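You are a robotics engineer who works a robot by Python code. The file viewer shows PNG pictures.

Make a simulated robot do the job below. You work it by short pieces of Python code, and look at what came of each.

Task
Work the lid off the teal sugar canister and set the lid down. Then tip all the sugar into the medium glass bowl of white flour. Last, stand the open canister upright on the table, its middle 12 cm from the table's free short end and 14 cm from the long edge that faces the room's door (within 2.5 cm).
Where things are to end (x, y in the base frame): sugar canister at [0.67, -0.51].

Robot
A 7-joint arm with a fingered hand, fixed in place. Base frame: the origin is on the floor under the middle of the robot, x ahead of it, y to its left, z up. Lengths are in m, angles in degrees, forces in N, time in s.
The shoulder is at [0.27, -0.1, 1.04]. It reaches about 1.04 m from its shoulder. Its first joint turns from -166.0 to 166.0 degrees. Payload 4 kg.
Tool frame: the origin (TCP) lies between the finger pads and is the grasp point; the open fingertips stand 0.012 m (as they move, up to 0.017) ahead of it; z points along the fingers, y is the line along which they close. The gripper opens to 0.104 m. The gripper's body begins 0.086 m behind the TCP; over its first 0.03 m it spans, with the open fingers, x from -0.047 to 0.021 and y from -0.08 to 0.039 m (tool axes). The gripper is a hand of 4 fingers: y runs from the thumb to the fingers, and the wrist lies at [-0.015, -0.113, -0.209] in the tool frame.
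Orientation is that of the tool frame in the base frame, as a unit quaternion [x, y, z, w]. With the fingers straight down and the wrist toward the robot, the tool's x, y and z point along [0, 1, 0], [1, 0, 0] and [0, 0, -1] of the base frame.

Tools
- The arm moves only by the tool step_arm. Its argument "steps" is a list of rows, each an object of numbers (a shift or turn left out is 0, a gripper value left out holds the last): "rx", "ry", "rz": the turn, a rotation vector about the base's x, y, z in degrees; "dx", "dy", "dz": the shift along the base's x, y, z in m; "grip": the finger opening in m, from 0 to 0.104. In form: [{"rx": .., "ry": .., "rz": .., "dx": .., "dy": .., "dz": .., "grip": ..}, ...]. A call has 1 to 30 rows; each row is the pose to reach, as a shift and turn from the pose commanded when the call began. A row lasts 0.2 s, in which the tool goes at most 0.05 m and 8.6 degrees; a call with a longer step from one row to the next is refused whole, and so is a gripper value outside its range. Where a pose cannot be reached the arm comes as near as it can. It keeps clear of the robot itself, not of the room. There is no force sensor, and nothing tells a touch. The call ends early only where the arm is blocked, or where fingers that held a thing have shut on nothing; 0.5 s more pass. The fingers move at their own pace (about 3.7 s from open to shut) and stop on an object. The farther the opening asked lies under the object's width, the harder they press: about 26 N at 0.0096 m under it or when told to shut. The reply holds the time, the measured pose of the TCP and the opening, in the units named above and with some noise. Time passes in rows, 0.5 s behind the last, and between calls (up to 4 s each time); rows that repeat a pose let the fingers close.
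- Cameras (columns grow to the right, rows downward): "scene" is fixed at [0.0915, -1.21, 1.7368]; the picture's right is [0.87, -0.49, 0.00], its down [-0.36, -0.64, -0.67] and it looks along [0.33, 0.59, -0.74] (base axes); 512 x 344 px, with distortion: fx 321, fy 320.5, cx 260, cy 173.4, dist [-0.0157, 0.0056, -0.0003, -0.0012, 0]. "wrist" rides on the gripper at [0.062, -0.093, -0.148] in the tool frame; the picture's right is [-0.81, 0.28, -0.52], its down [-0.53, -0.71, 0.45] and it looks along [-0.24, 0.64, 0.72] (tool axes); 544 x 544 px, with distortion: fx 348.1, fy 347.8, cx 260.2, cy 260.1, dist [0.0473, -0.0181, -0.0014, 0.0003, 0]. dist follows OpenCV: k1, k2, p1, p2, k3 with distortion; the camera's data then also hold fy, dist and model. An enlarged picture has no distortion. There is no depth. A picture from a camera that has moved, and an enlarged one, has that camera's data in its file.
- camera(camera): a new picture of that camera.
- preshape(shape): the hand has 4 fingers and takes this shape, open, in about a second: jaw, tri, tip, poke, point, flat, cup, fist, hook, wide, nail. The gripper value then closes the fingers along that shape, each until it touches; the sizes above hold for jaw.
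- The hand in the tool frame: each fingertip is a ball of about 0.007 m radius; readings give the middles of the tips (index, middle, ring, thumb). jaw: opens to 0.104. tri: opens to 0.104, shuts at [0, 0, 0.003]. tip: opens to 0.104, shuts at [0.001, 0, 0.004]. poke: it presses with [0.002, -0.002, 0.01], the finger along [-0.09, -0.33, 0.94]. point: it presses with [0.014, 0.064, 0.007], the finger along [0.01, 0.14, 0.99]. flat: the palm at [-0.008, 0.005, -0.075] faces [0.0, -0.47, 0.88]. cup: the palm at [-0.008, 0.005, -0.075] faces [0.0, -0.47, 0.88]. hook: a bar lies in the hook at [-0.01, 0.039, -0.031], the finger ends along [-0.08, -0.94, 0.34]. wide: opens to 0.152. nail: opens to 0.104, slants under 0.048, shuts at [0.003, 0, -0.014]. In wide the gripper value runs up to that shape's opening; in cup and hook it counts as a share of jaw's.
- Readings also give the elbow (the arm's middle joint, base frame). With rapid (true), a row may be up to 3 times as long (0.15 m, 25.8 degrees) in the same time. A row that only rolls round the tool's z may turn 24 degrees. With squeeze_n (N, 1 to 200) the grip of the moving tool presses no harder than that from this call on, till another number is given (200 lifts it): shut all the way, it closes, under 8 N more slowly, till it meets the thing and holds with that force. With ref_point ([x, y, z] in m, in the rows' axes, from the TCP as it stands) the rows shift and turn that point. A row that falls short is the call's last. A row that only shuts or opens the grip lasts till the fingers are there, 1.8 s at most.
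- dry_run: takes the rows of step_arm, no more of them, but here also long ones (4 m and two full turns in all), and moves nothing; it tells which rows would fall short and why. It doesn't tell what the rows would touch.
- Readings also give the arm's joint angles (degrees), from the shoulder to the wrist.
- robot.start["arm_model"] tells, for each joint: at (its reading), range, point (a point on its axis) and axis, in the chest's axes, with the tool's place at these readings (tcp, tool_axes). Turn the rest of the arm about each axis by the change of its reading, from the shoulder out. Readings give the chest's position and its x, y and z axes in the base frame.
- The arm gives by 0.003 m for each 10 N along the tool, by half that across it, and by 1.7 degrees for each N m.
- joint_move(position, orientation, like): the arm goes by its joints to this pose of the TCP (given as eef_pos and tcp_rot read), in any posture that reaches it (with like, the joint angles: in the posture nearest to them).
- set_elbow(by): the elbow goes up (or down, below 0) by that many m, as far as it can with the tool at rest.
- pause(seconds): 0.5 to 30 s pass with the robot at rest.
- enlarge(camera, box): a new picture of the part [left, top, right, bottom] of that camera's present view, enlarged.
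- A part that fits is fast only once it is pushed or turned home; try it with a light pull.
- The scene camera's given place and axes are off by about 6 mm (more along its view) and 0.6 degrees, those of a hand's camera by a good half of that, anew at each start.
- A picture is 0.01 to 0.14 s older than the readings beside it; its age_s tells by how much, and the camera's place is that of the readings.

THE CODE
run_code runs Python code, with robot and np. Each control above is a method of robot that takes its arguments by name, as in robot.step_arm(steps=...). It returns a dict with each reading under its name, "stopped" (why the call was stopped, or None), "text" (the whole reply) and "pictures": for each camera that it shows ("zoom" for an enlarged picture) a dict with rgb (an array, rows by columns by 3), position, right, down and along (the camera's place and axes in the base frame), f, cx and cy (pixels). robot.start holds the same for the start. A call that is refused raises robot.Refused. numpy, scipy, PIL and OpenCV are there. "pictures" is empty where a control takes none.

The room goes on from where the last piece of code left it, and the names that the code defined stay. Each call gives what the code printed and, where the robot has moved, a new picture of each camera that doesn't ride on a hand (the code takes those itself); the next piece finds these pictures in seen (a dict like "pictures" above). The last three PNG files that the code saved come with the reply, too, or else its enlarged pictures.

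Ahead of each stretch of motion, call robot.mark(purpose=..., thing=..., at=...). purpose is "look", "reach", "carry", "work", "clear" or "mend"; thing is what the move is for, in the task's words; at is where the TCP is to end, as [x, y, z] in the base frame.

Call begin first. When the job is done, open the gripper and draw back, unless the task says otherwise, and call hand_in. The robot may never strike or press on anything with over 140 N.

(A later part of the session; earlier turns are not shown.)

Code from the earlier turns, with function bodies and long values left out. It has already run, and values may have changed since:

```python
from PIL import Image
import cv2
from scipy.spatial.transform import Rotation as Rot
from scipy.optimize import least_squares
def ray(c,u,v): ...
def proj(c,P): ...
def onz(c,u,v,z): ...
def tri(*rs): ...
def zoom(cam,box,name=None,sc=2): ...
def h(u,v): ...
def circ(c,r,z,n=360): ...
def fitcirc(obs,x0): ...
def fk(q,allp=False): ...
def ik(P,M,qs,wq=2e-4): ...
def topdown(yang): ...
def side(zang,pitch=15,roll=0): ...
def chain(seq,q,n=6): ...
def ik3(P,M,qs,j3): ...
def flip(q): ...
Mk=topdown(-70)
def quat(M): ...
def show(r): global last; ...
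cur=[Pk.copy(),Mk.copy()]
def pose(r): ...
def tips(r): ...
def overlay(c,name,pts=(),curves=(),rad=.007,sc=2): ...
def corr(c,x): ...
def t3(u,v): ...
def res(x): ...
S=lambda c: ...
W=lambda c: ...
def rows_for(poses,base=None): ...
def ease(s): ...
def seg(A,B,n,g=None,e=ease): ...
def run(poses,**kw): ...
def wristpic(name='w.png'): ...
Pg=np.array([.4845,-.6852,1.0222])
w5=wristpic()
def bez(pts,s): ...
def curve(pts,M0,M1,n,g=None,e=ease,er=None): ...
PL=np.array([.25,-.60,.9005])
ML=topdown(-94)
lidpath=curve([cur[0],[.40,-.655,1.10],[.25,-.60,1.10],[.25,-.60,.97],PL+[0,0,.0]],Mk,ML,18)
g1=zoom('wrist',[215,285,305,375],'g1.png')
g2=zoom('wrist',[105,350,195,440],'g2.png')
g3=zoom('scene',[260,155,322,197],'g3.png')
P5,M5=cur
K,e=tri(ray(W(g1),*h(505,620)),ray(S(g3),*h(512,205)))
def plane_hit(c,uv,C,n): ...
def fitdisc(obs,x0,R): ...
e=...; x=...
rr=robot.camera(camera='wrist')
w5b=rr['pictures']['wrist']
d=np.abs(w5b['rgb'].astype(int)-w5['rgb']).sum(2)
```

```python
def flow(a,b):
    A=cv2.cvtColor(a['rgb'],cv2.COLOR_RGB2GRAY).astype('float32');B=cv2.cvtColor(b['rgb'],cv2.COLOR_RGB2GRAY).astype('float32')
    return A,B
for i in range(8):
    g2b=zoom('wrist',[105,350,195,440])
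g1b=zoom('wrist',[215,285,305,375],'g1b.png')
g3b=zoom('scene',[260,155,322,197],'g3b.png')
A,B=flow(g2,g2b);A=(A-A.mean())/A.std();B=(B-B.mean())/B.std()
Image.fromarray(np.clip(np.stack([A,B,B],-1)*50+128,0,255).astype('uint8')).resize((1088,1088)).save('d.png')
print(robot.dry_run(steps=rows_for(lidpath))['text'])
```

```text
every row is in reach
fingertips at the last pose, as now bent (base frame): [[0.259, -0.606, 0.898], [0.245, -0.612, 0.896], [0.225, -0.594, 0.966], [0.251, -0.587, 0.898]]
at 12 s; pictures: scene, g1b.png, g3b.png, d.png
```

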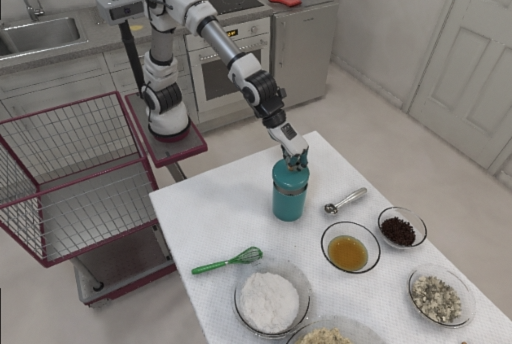

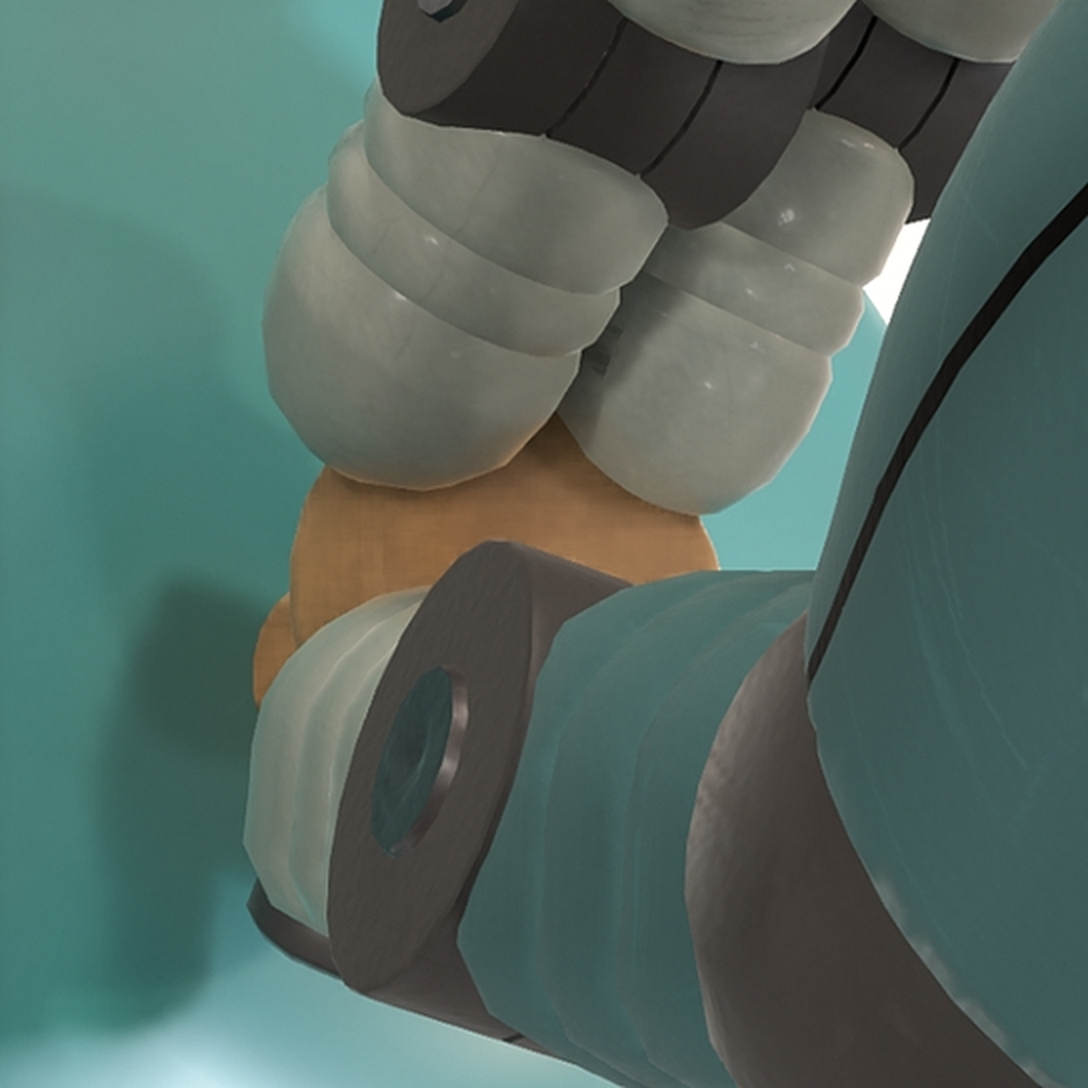

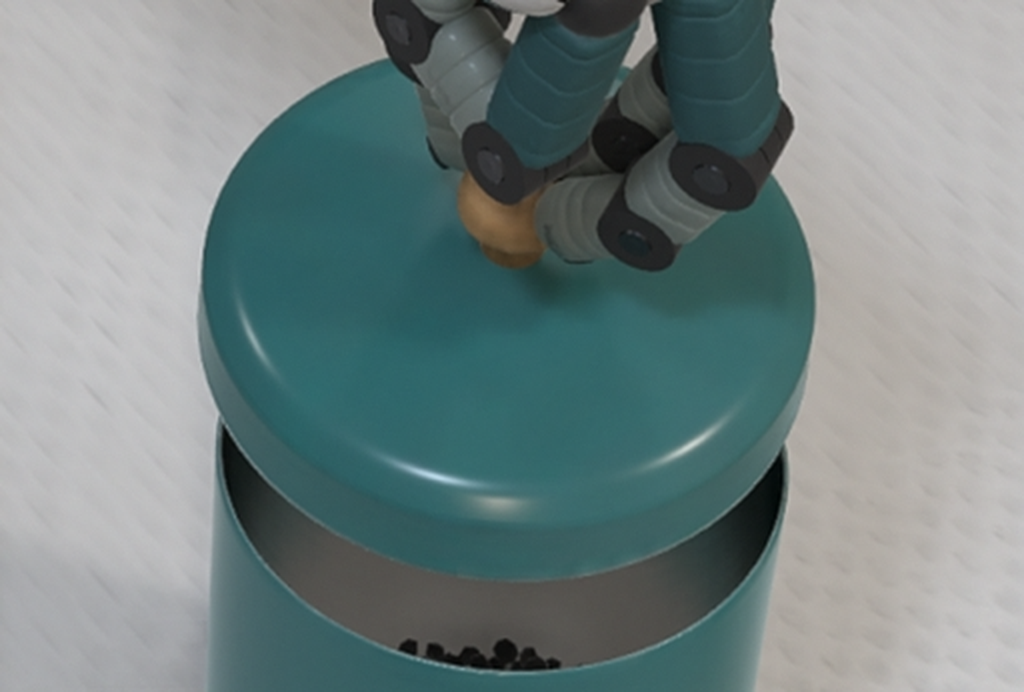

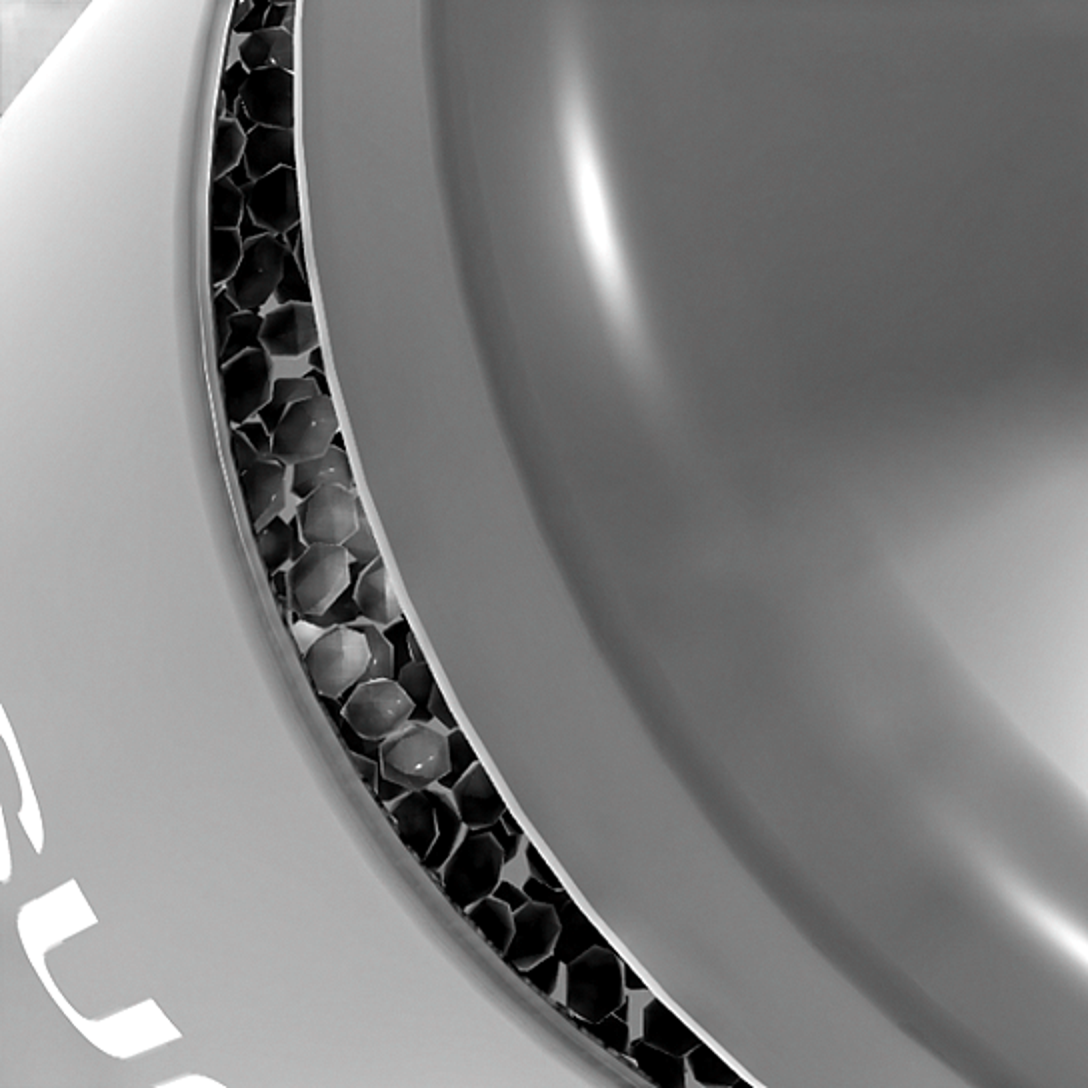

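```python
r6=robot.pause(seconds=1.0);show(r6)
g1c=zoom('wrist',[215,285,305,375])
g3c=zoom('scene',[260,155,322,197],'g3b.png')
A,B=flow(g1b,g1c);A=(A-A.mean())/A.std();B=(B-B.mean())/B.std()
Image.fromarray(np.clip(np.stack([A,B,B],-1)*50+128,0,255).astype('uint8')).resize((1088,1088)).save('d.png')
```

```text
{'stopped': None, 'time_s': 12.6, 'eef_pos': [0.4858, -0.6846, 1.0737], 'tcp_rot': [0.985, 0.174, -0.001, 0.0], 'width': 0.0001, 'shape': 'tri', 'fingertips': [[0.0081, 0.0032, 0.0038], [-0.0074, 0.0056, 0.0041], [-0.0249, -0.0072, -0.0551], [-0.0011, -0.0041, 0.0029]], 'joint angles': [70.5, 16.6, -1.4, 102.8, 3.4, 23.5, -4.4]}
at 13 s; pictures: scene, g3b.png, d.png
```

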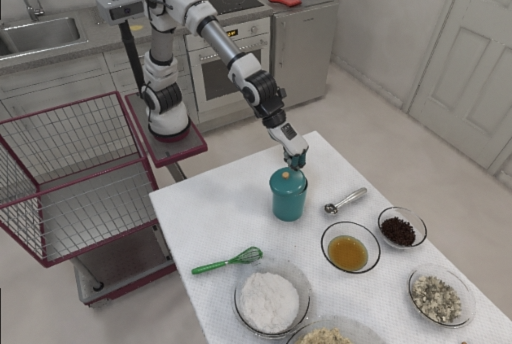

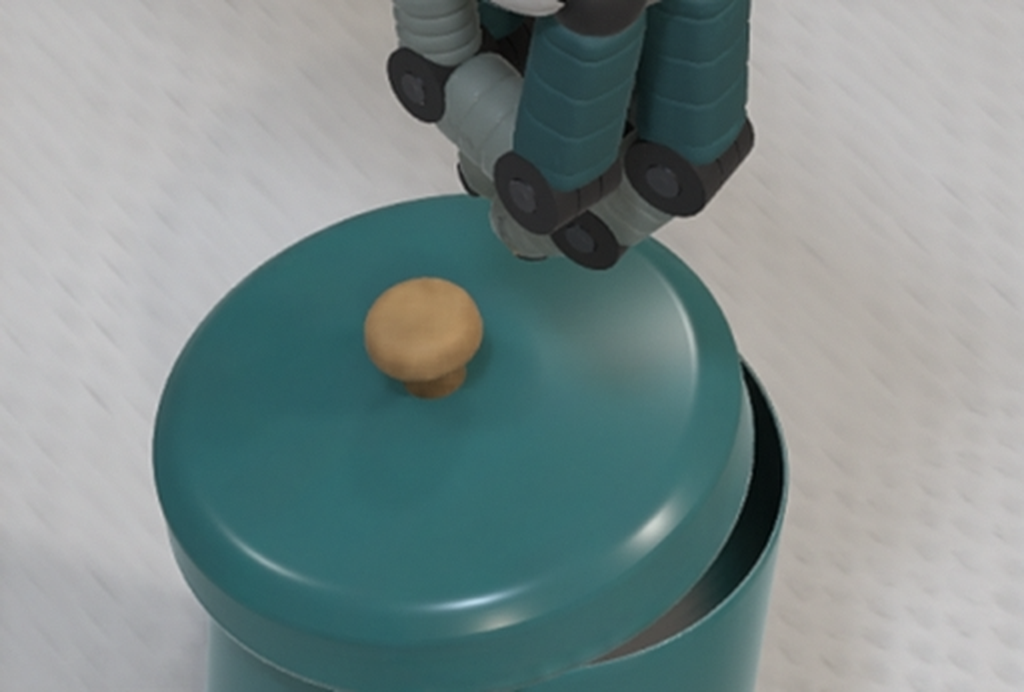

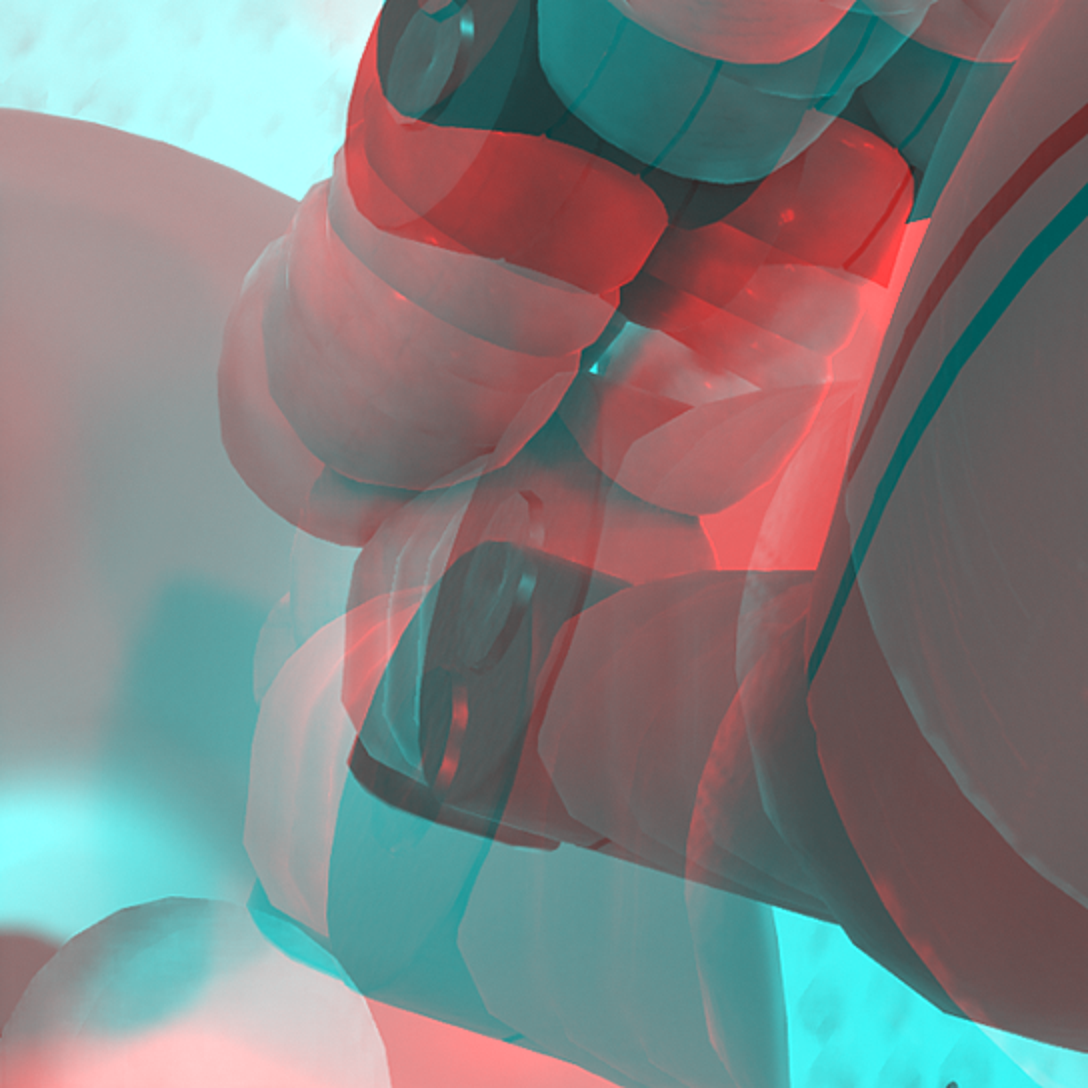

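```python
w6=wristpic()
g4=zoom('wrist',[110,290,300,480],'g4.png')
g5=zoom('scene',[245,160,335,222],'g5.png')
```

```text
at 13 s; pictures: w.png, g4.png, g5.png
```

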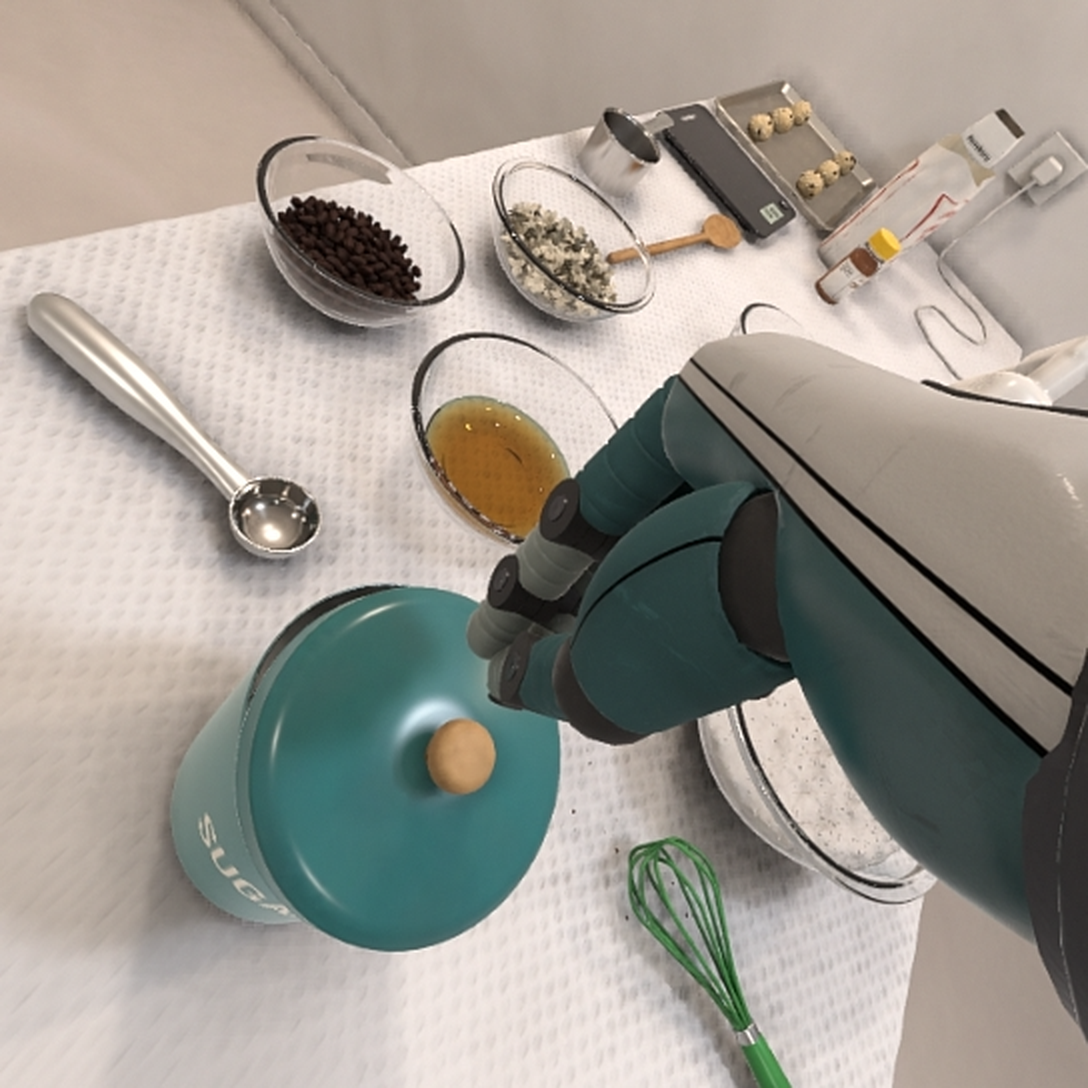

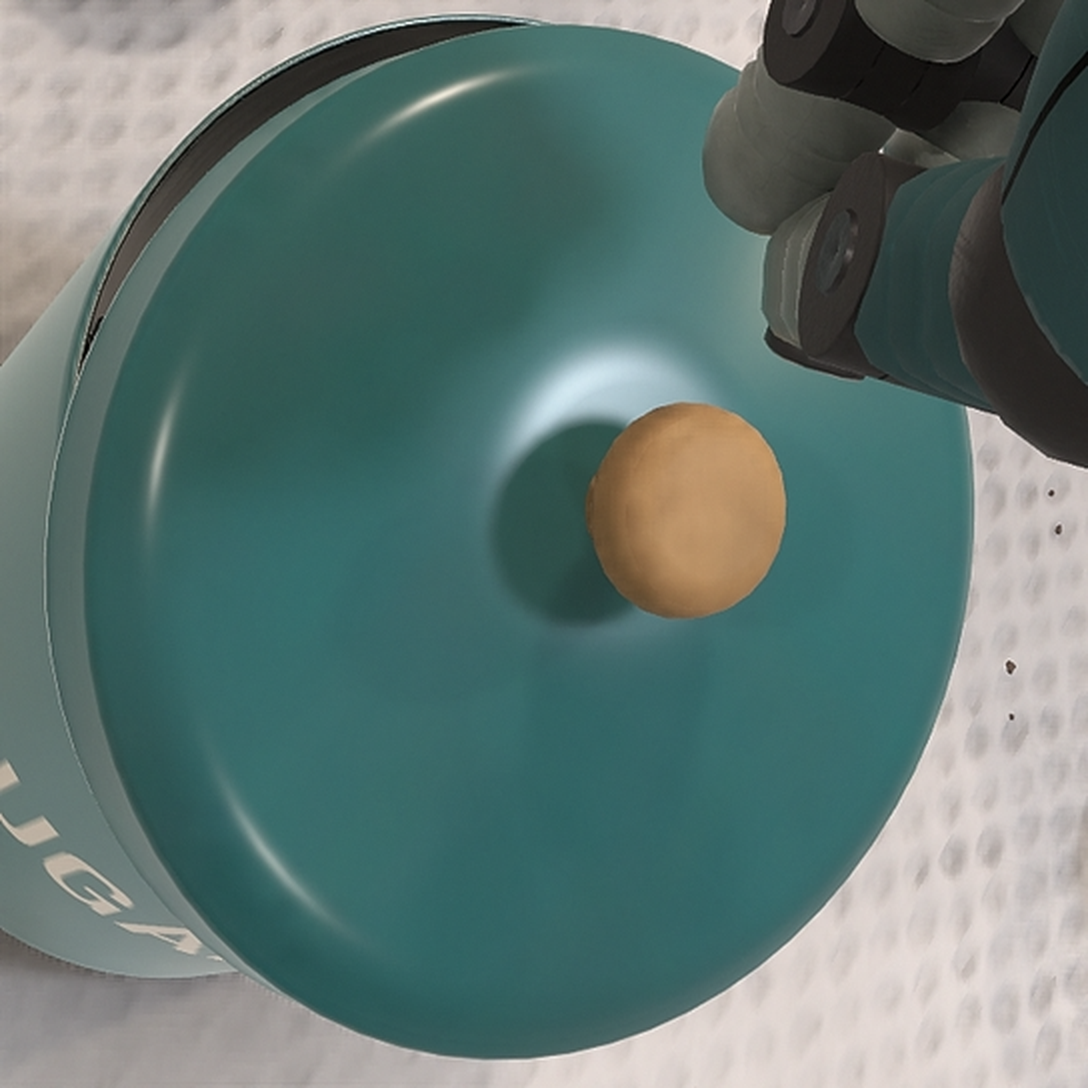

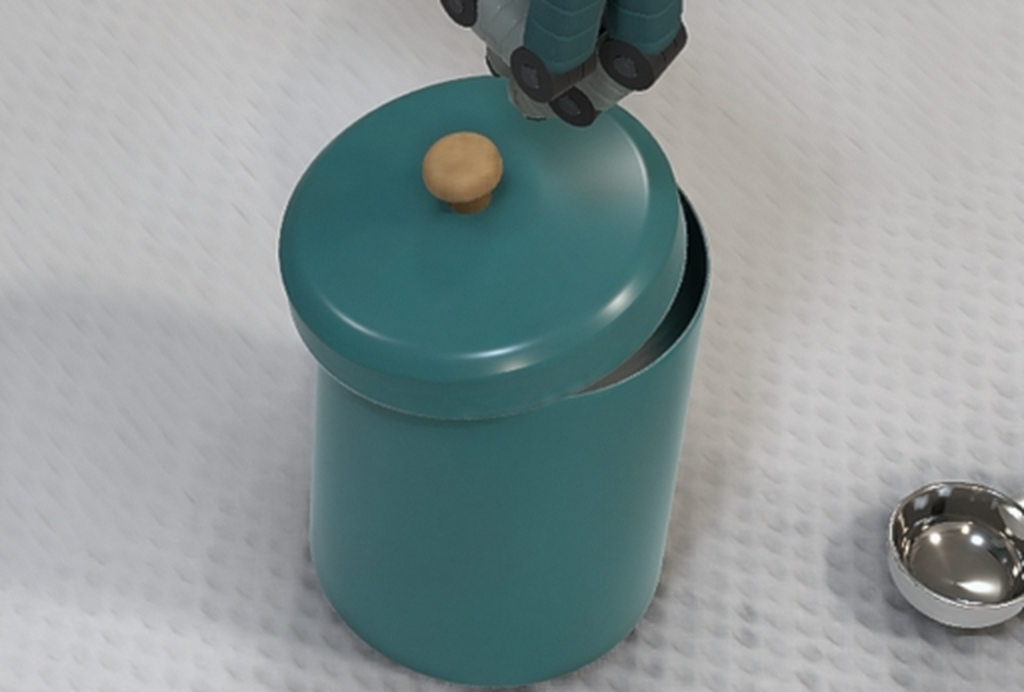

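```python
K,e=tri(ray(W(g4),*h(687,510)),ray(S(g5),*h(462.5,167)),ray(S(g3c),*h(423.5,329)));print(K,e)
x,e=fitdisc([(S(g5),[(300,335),(330,373),(390,408),(460,420),(540,408),(610,375),(660,322),(686,255)]),(W(g4),[(340,82),(240,143),(150,243),(82,375),(50,500),(47,620),(75,750),(140,870),(230,968),(330,1024)])],[.475,-.68,1.0,0,0],.0548)
print(x,e);n=np.array([x[3],x[4],1]);n/=np.linalg.norm(n);print(n,np.degrees(np.arccos(n[2])),x[:3]+n*.0384, n@Mk)
```

```text
[ 0.4698 -0.6772  1.03  ] [np.float64(0.00011000684941922971), np.float64(6.824881779297544e-05), np.float64(4.8191459155100686e-05)]
[ 0.4765 -0.6816  0.9939 -0.1932  0.0795] 0.0003611364636742914
[-0.1891  0.0778  0.9789] 11.79918632637762 [ 0.4692 -0.6787  1.0315] [-0.1511 -0.1378 -0.9789]
at 13 s; pictures: none, as the robot has not moved
```

```python
CL=x[:3]+np.array([.0002,.0005,-.0005]);nL=n.copy()
ax=np.cross([0,0,1.],nL);Rt=Rot.from_rotvec(ax/np.linalg.norm(ax)*np.arccos(nL[2])).as_matrix()
Mr=Rt@Mk
Pr=CL+nL*.0135+Mr[:,0]*.005
print(Pr)
robot.mark(purpose='mend',thing='lid of the sugar canister',at=Pr.tolist())
r7=robot.preshape(shape='wide');show(r7)
r8=run(curve([cur[0],Pr+nL*.04,Pr],Mk,Mr,8,.130,er=lambda s:ease(min(1,s*1.3))))
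print((tips(r8)-CL)@Mr)
w8=wristpic();g6=zoom('scene',[240,150,340,222],'g5.png')
```

```text
[ 0.4788 -0.6784  1.0074]
{'stopped': None, 'time_s': 13.5, 'eef_pos': [0.4858, -0.6846, 1.0737], 'tcp_rot': [0.985, 0.174, -0.001, 0.0], 'width': 0.1472, 'shape': 'wide', 'fingertips': [[0.0071, 0.0799, -0.0132], [-0.0109, 0.0825, -0.0123], [-0.0283, 0.0782, -0.0128], [-0.0002, -0.0797, -0.0116]], 'joint angles': [70.5, 16.6, -1.4, 102.8, 3.4, 23.5, -4.4]}
{'stopped': None, 'time_s': 15.5, 'eef_pos': [0.4802, -0.678, 1.0066], 'tcp_rot': [0.979, 0.175, 0.087, 0.055], 'width': 0.1297, 'shape': 'wide', 'fingertips': [[0.006, 0.0718, -0.0048], [-0.0107, 0.0718, -0.0038], [-0.0276, 0.0731, -0.0076], [-0.0006, -0.0712, -0.0061]], 'joint angles': [100.2, 21.0, 29.6, 115.1, 25.5, 2.1, -28.6]}
[[ 0.0127  0.0718 -0.0173]
 [-0.004   0.0719 -0.0162]
 [-0.0209  0.0733 -0.02  ]
 [ 0.0054 -0.0712 -0.0186]]
at 16 s; pictures: scene, w.png, g5.png
```

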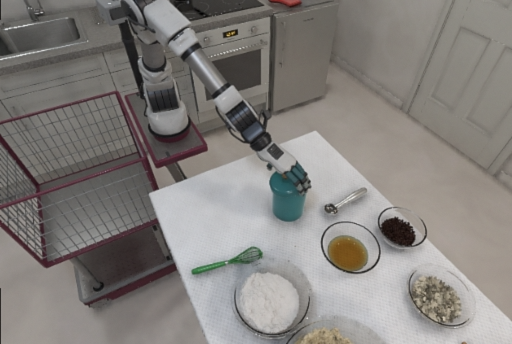

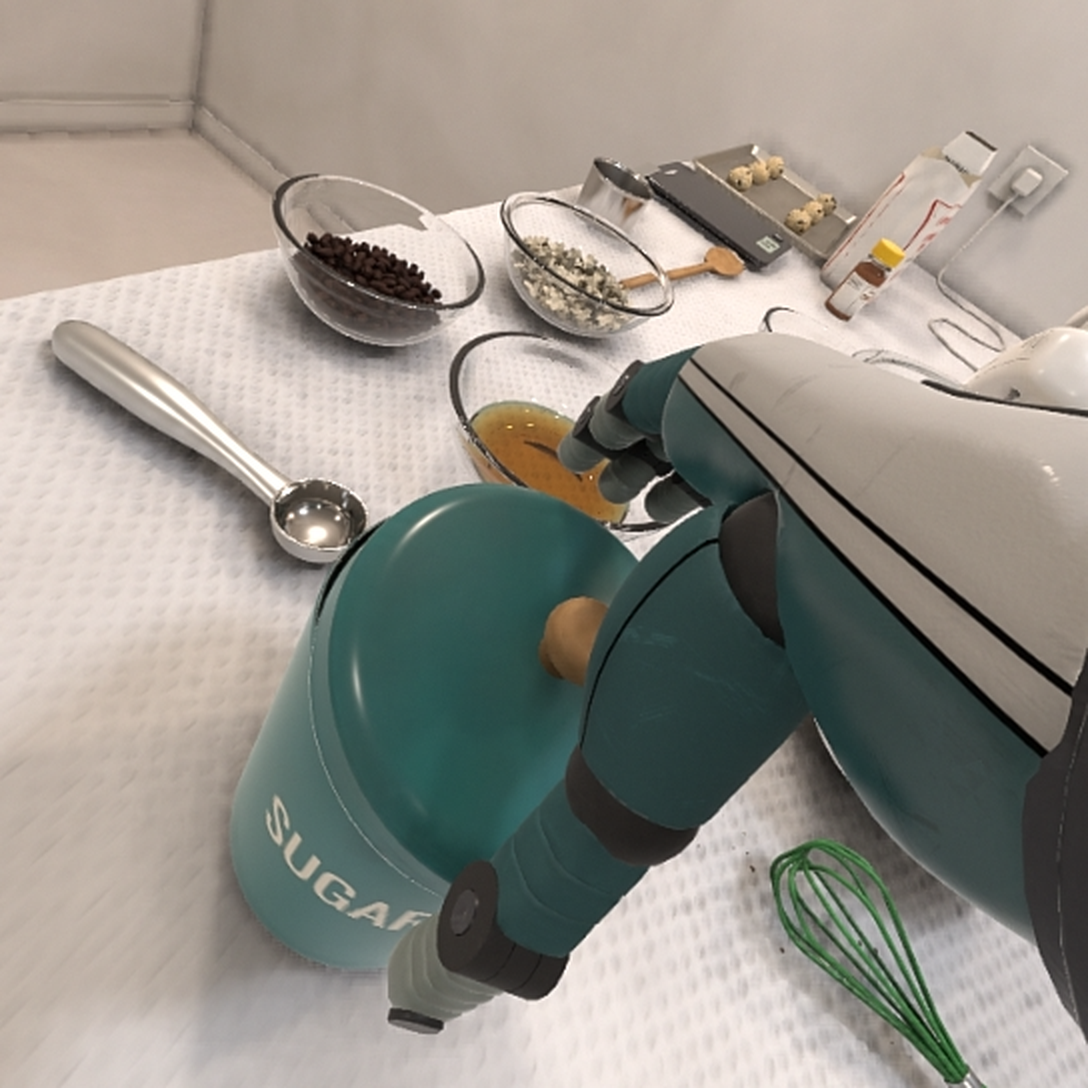

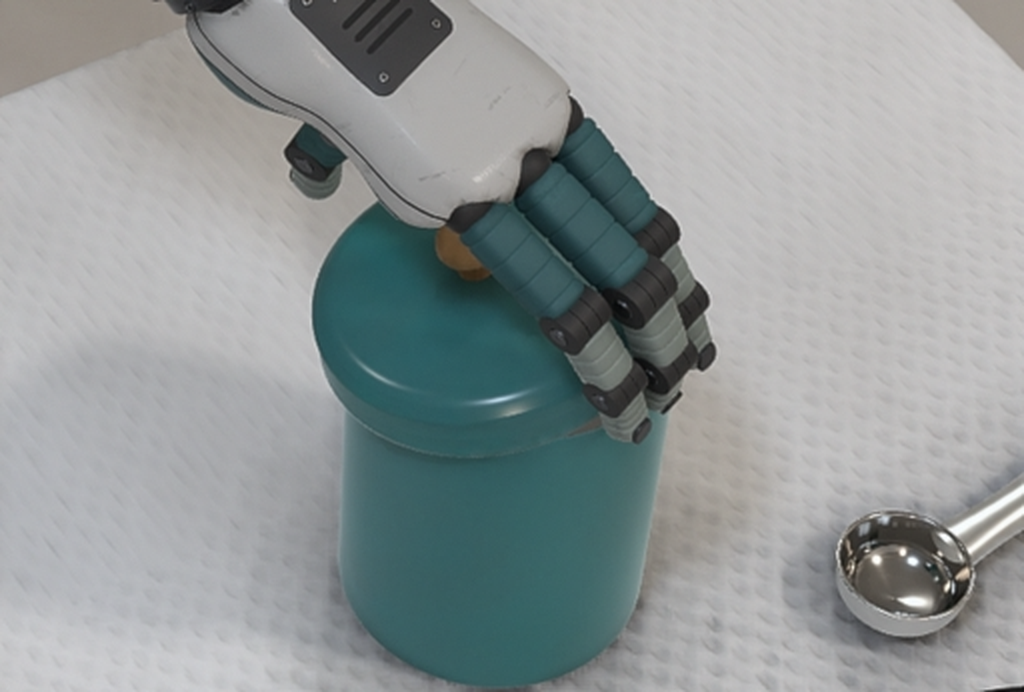

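```python
Pr2=Pr-nL*.002
robot.mark(purpose='mend',thing='lid of the sugar canister',at=Pr2.tolist())
r9=run([(Pr2,Mr,.122),(Pr2,Mr,0.0)],squeeze_n=8)
print((tips(r9)-CL)@Mr)
w9=wristpic('w9.png');g7=zoom('scene',[240,150,340,222],'g5.png')
assert .098<r9['width']<.115
Pu=Pr2+np.array([-.004,.002,.04])
robot.mark(purpose='work',thing='lid of the sugar canister',at=Pu.tolist())
r10=run(seg(cur,(Pu,Mr),6))
w10=wristpic();g8=zoom('scene',[240,150,340,222],'g8.png')
```

```text
{'stopped': None, 'time_s': 17.6, 'eef_pos': [0.4788, -0.6779, 1.0057], 'tcp_rot': [0.979, 0.174, 0.086, 0.053], 'width': 0.0987, 'shape': 'wide', 'fingertips': [[0.0062, 0.0578, 0.0031], [-0.0118, 0.0591, 0.0044], [-0.0279, 0.0548, 0.0], [0.0002, -0.0616, 0.0008]], 'joint angles': [99.8, 21.2, 29.2, 114.9, 25.4, 2.3, -28.5]}
[[ 0.0113  0.0571 -0.0085]
 [-0.0067  0.0585 -0.0072]
 [-0.0228  0.0542 -0.0116]
 [ 0.005  -0.0622 -0.0113]]
{'stopped': 'stopped in row 6: the held thing left the tool; the commanded pose is now the measured one', 'time_s': 19.2, 'eef_pos': [0.4751, -0.676, 1.0451], 'tcp_rot': [0.979, 0.174, 0.086, 0.054], 'width': 0.0767, 'shape': 'wide', 'fingertips': [[0.0061, 0.0441, 0.004], [-0.011, 0.0439, 0.0043], [-0.0274, 0.0476, -0.0002], [0.0, -0.0473, 0.0034]], 'joint angles': [98.6, 17.0, 26.7, 113.1, 25.3, 7.9, -26.9]}
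time_s: 19.2
eef_pos: [0.4751, -0.676, 1.0451]
tcp_rot: [0.979, 0.174, 0.086, 0.054]
width: 0.0767
shape: wide
fingertips: [[0.0061, 0.0441, 0.004], [-0.011, 0.0439, 0.0043], [-0.0274, 0.0476, -0.0002], [0.0, -0.0473, 0.0034]]
joint angles: [98.6, 17.0, 26.7, 113.1, 25.3, 7.9, -26.9]
elbow: [0.2634, -0.2576, 1.4364]
joints allow a turn about the tool's z of: [0.0, -200.0]
chest position: [0.2722, -0.0026, 1.0394]
chest axes: [[1.0, 0.0, -0.0013], [0.0, 1.0, 0.0019], [0.0013, -0.0019, 1.0]]
stopped in row 6: the held thing left the tool; the commanded pose is now the measured one
at 20 s; pictures: scene, g5.png, w.png, g8.png
```

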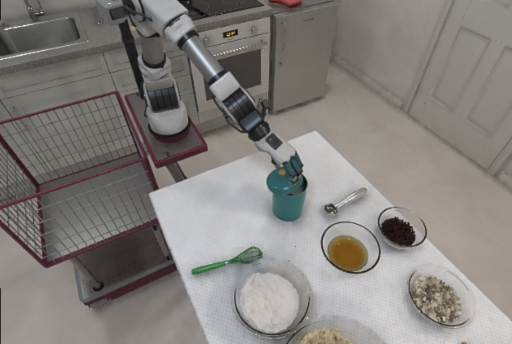

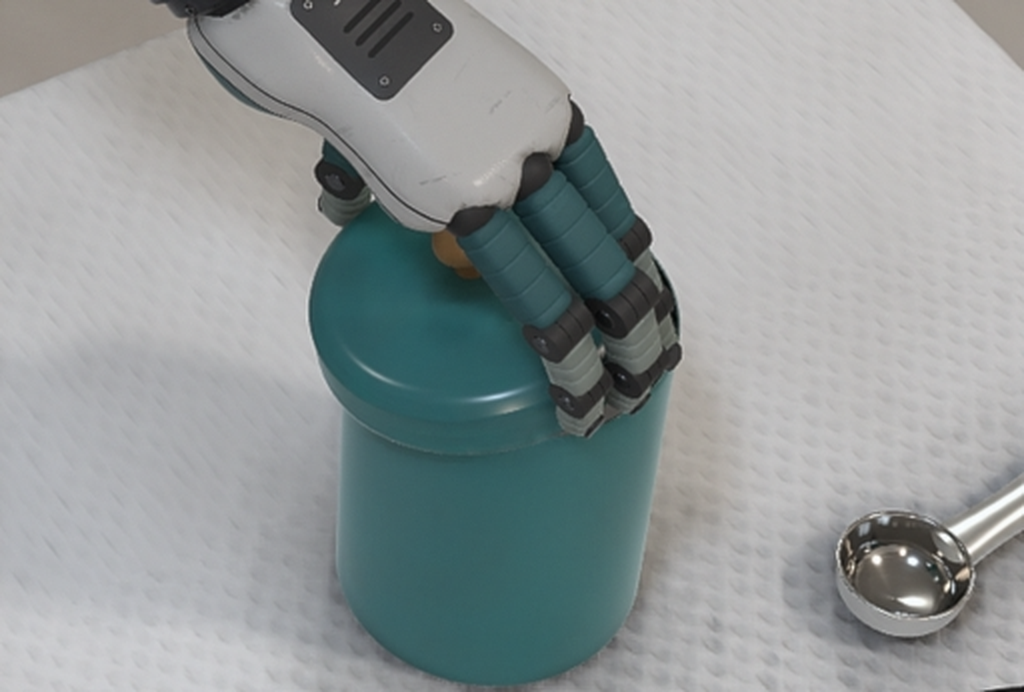

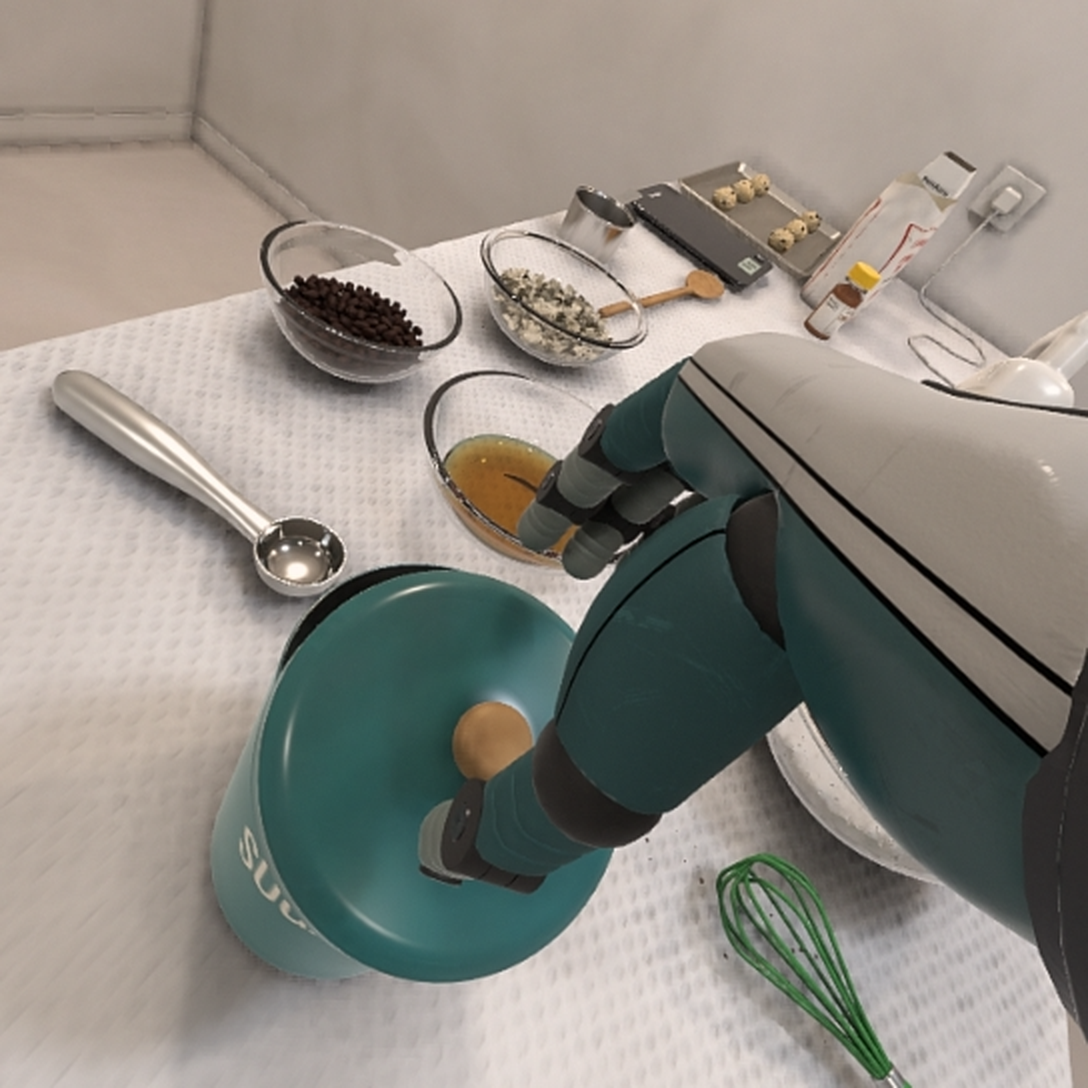

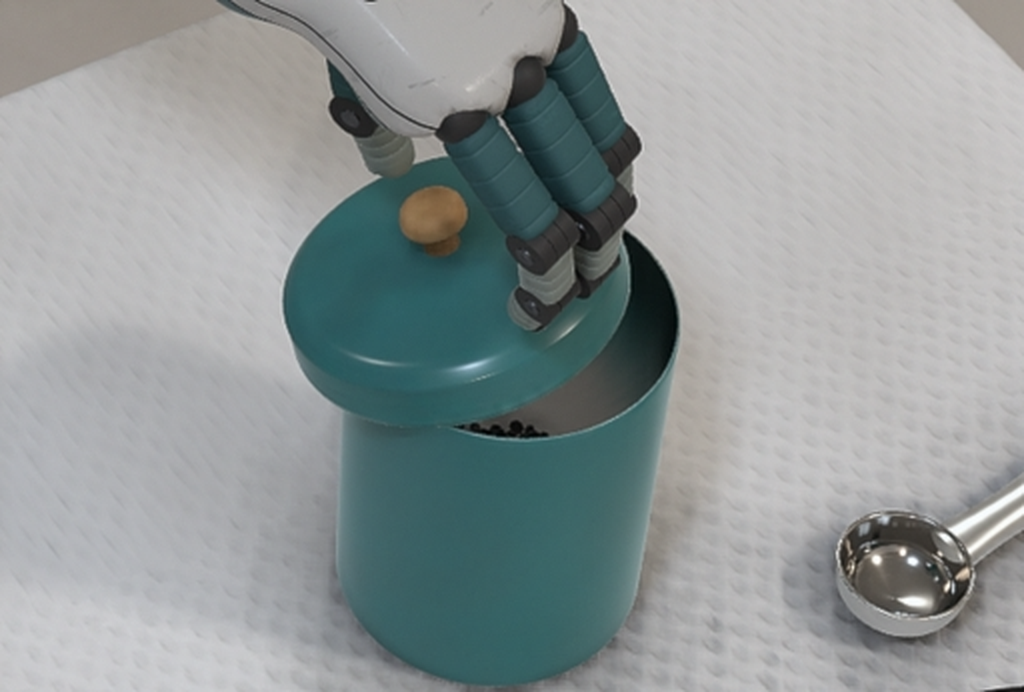

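```python
overlay(W(w9),'w9.png',tips(r9))
g9=zoom('wrist',[105,275,325,495],'g9.png')
g10=zoom('scene',[250,158,325,208],'g10.png')
```

```text
at 22 s; pictures: w9.png, g9.png, g10.png
```

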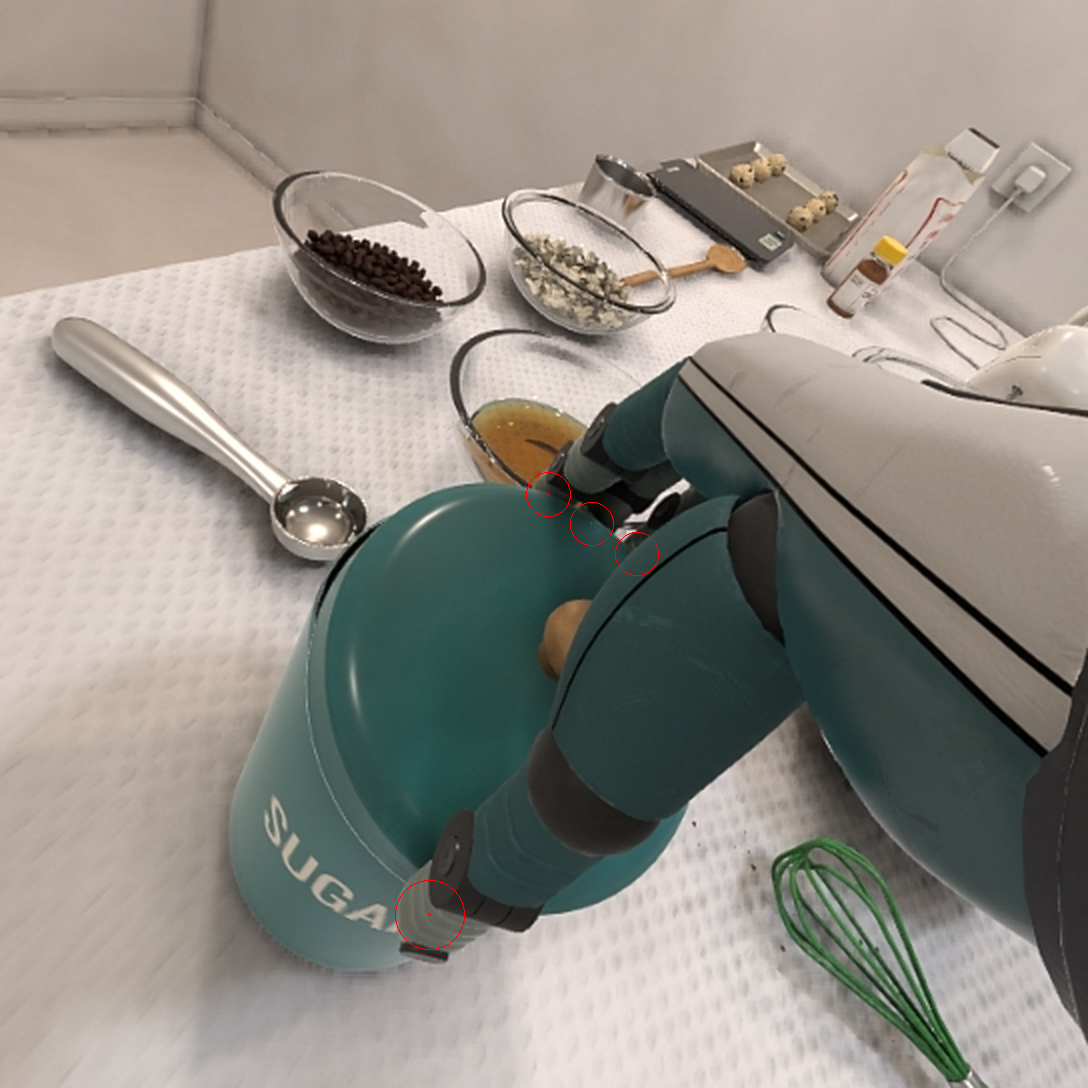

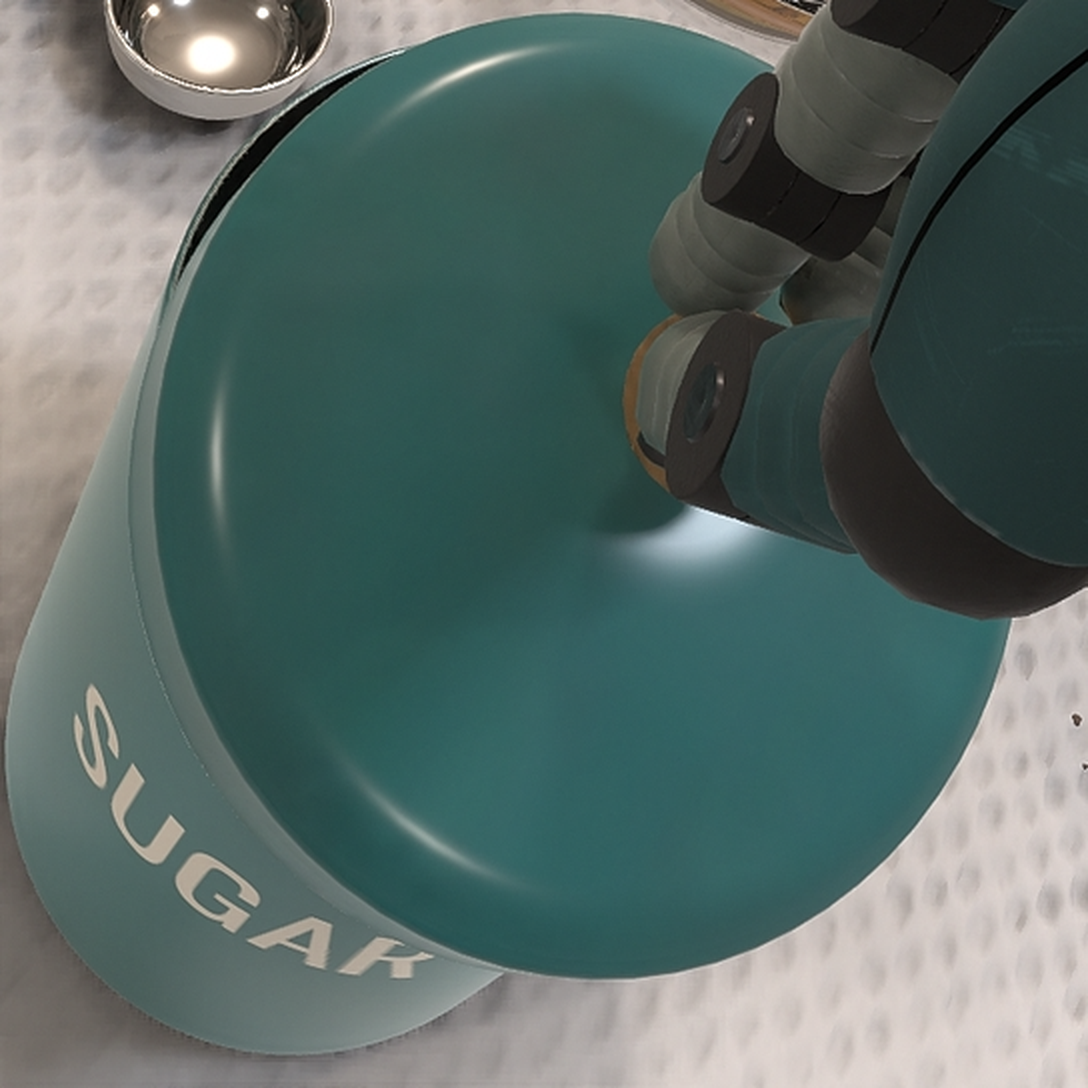

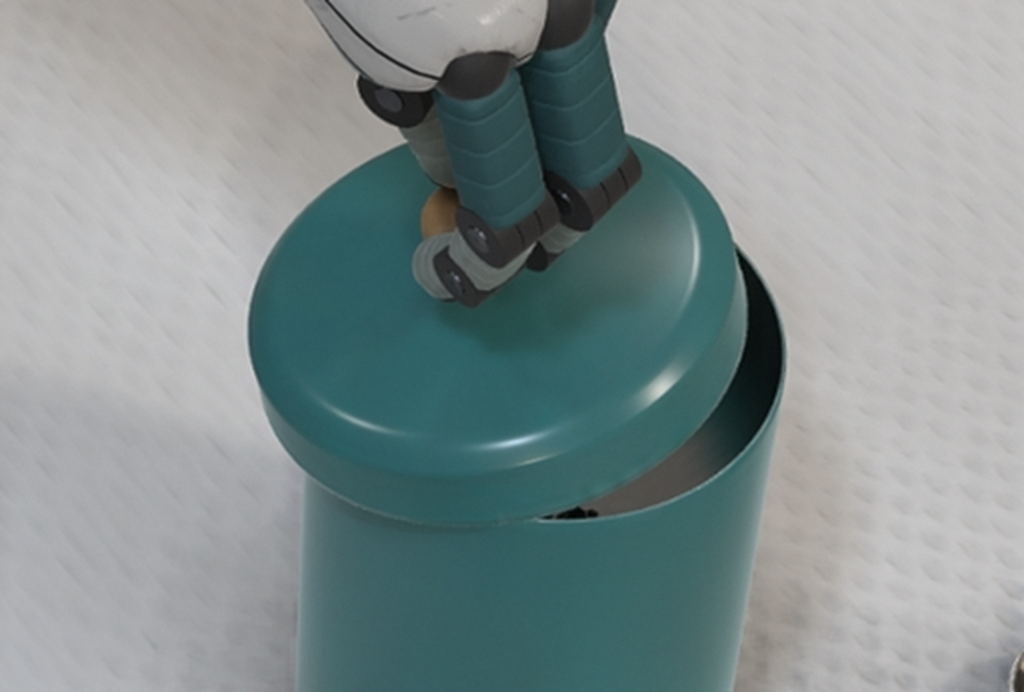

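```python
x,e=fitdisc([(S(g10),[(270,425),(300,467),(360,505),(440,525),(520,521),(600,498),(680,448),(730,385),(748,315)]),(W(g9),[(170,305),(140,400),(129,500),(137,600),(165,695),(215,787),(290,870),(370,927),(460,962)])],[.475,-.68,1.0,0,0],.0548)
print(x,e);n=np.array([x[3],x[4],1]);n/=np.linalg.norm(n);Kn=x[:3]+n*.0384;print(n,np.degrees(np.arccos(n[2])),Kn,(Kn-cur[0])@cur[1],n@cur[1])
xx,e=fitdisc([(S(g8),[(300,365),(335,402),(390,424),(450,424),(520,406),(580,372),(618,328),(630,280)])],[.475,-.68,1.0,-.2,0],.0548);print('before',xx,e,tri(ray(S(g8),*h(433,215)),ray(W(w10),*h(493,742))))
def fitz(c,pts,z):
    P=np.array([onz(c,*h(u,v),z) for u,v in pts]);r=least_squares(lambda x:np.linalg.norm(P[:,:2]-x[:2],axis=1)-x[2],np.r_[P[:,:2].mean(0),.05]);return r.x,np.abs(r.fun).max()
print('can bottom',fitz(W(g9),[(7,740),(25,860),(80,965),(170,1030),(290,1055),(400,1035)],.8647))
overlay(S(g10),'g10.png',[Kn],[circ([.4835,-.686],.0522,.998)],rad=.011)
overlay(W(g9),'g9.png',[Kn],[circ([.4835,-.686],.0522,.998),circ([.484,-.686],.0524,.8647)],rad=.011)
print(robot.dry_run(steps=[{'dz':0.001}])['text'])
```

```text
[ 0.4753 -0.6773  0.9914 -0.133   0.1671] 0.001390856085745587
[-0.1301  0.1634  0.9779] 12.055401001653966 [ 0.4703 -0.6711  1.0289] [-0.0051 -0.0084  0.0146] [ 0.0834 -0.0629 -0.9945]
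before [ 0.473  -0.6708  0.9912 -0.1638  0.2581] 0.0004531321058155735 (array([ 0.4655, -0.6614,  1.0285]), [np.float64(0.0006354047151934213), np.float64(0.0006354047151934074)])
can bottom (array([ 0.4823, -0.6827,  0.0512]), np.float64(0.0003349979879810408))
every row is in reach
fingertips at the last pose, as now bent (base frame): [[0.479, -0.673, 1.044], [0.466, -0.684, 1.042], [0.451, -0.689, 1.043], [0.471, -0.663, 1.042]]
at 22 s; pictures: scene, g10.png, g9.png
```

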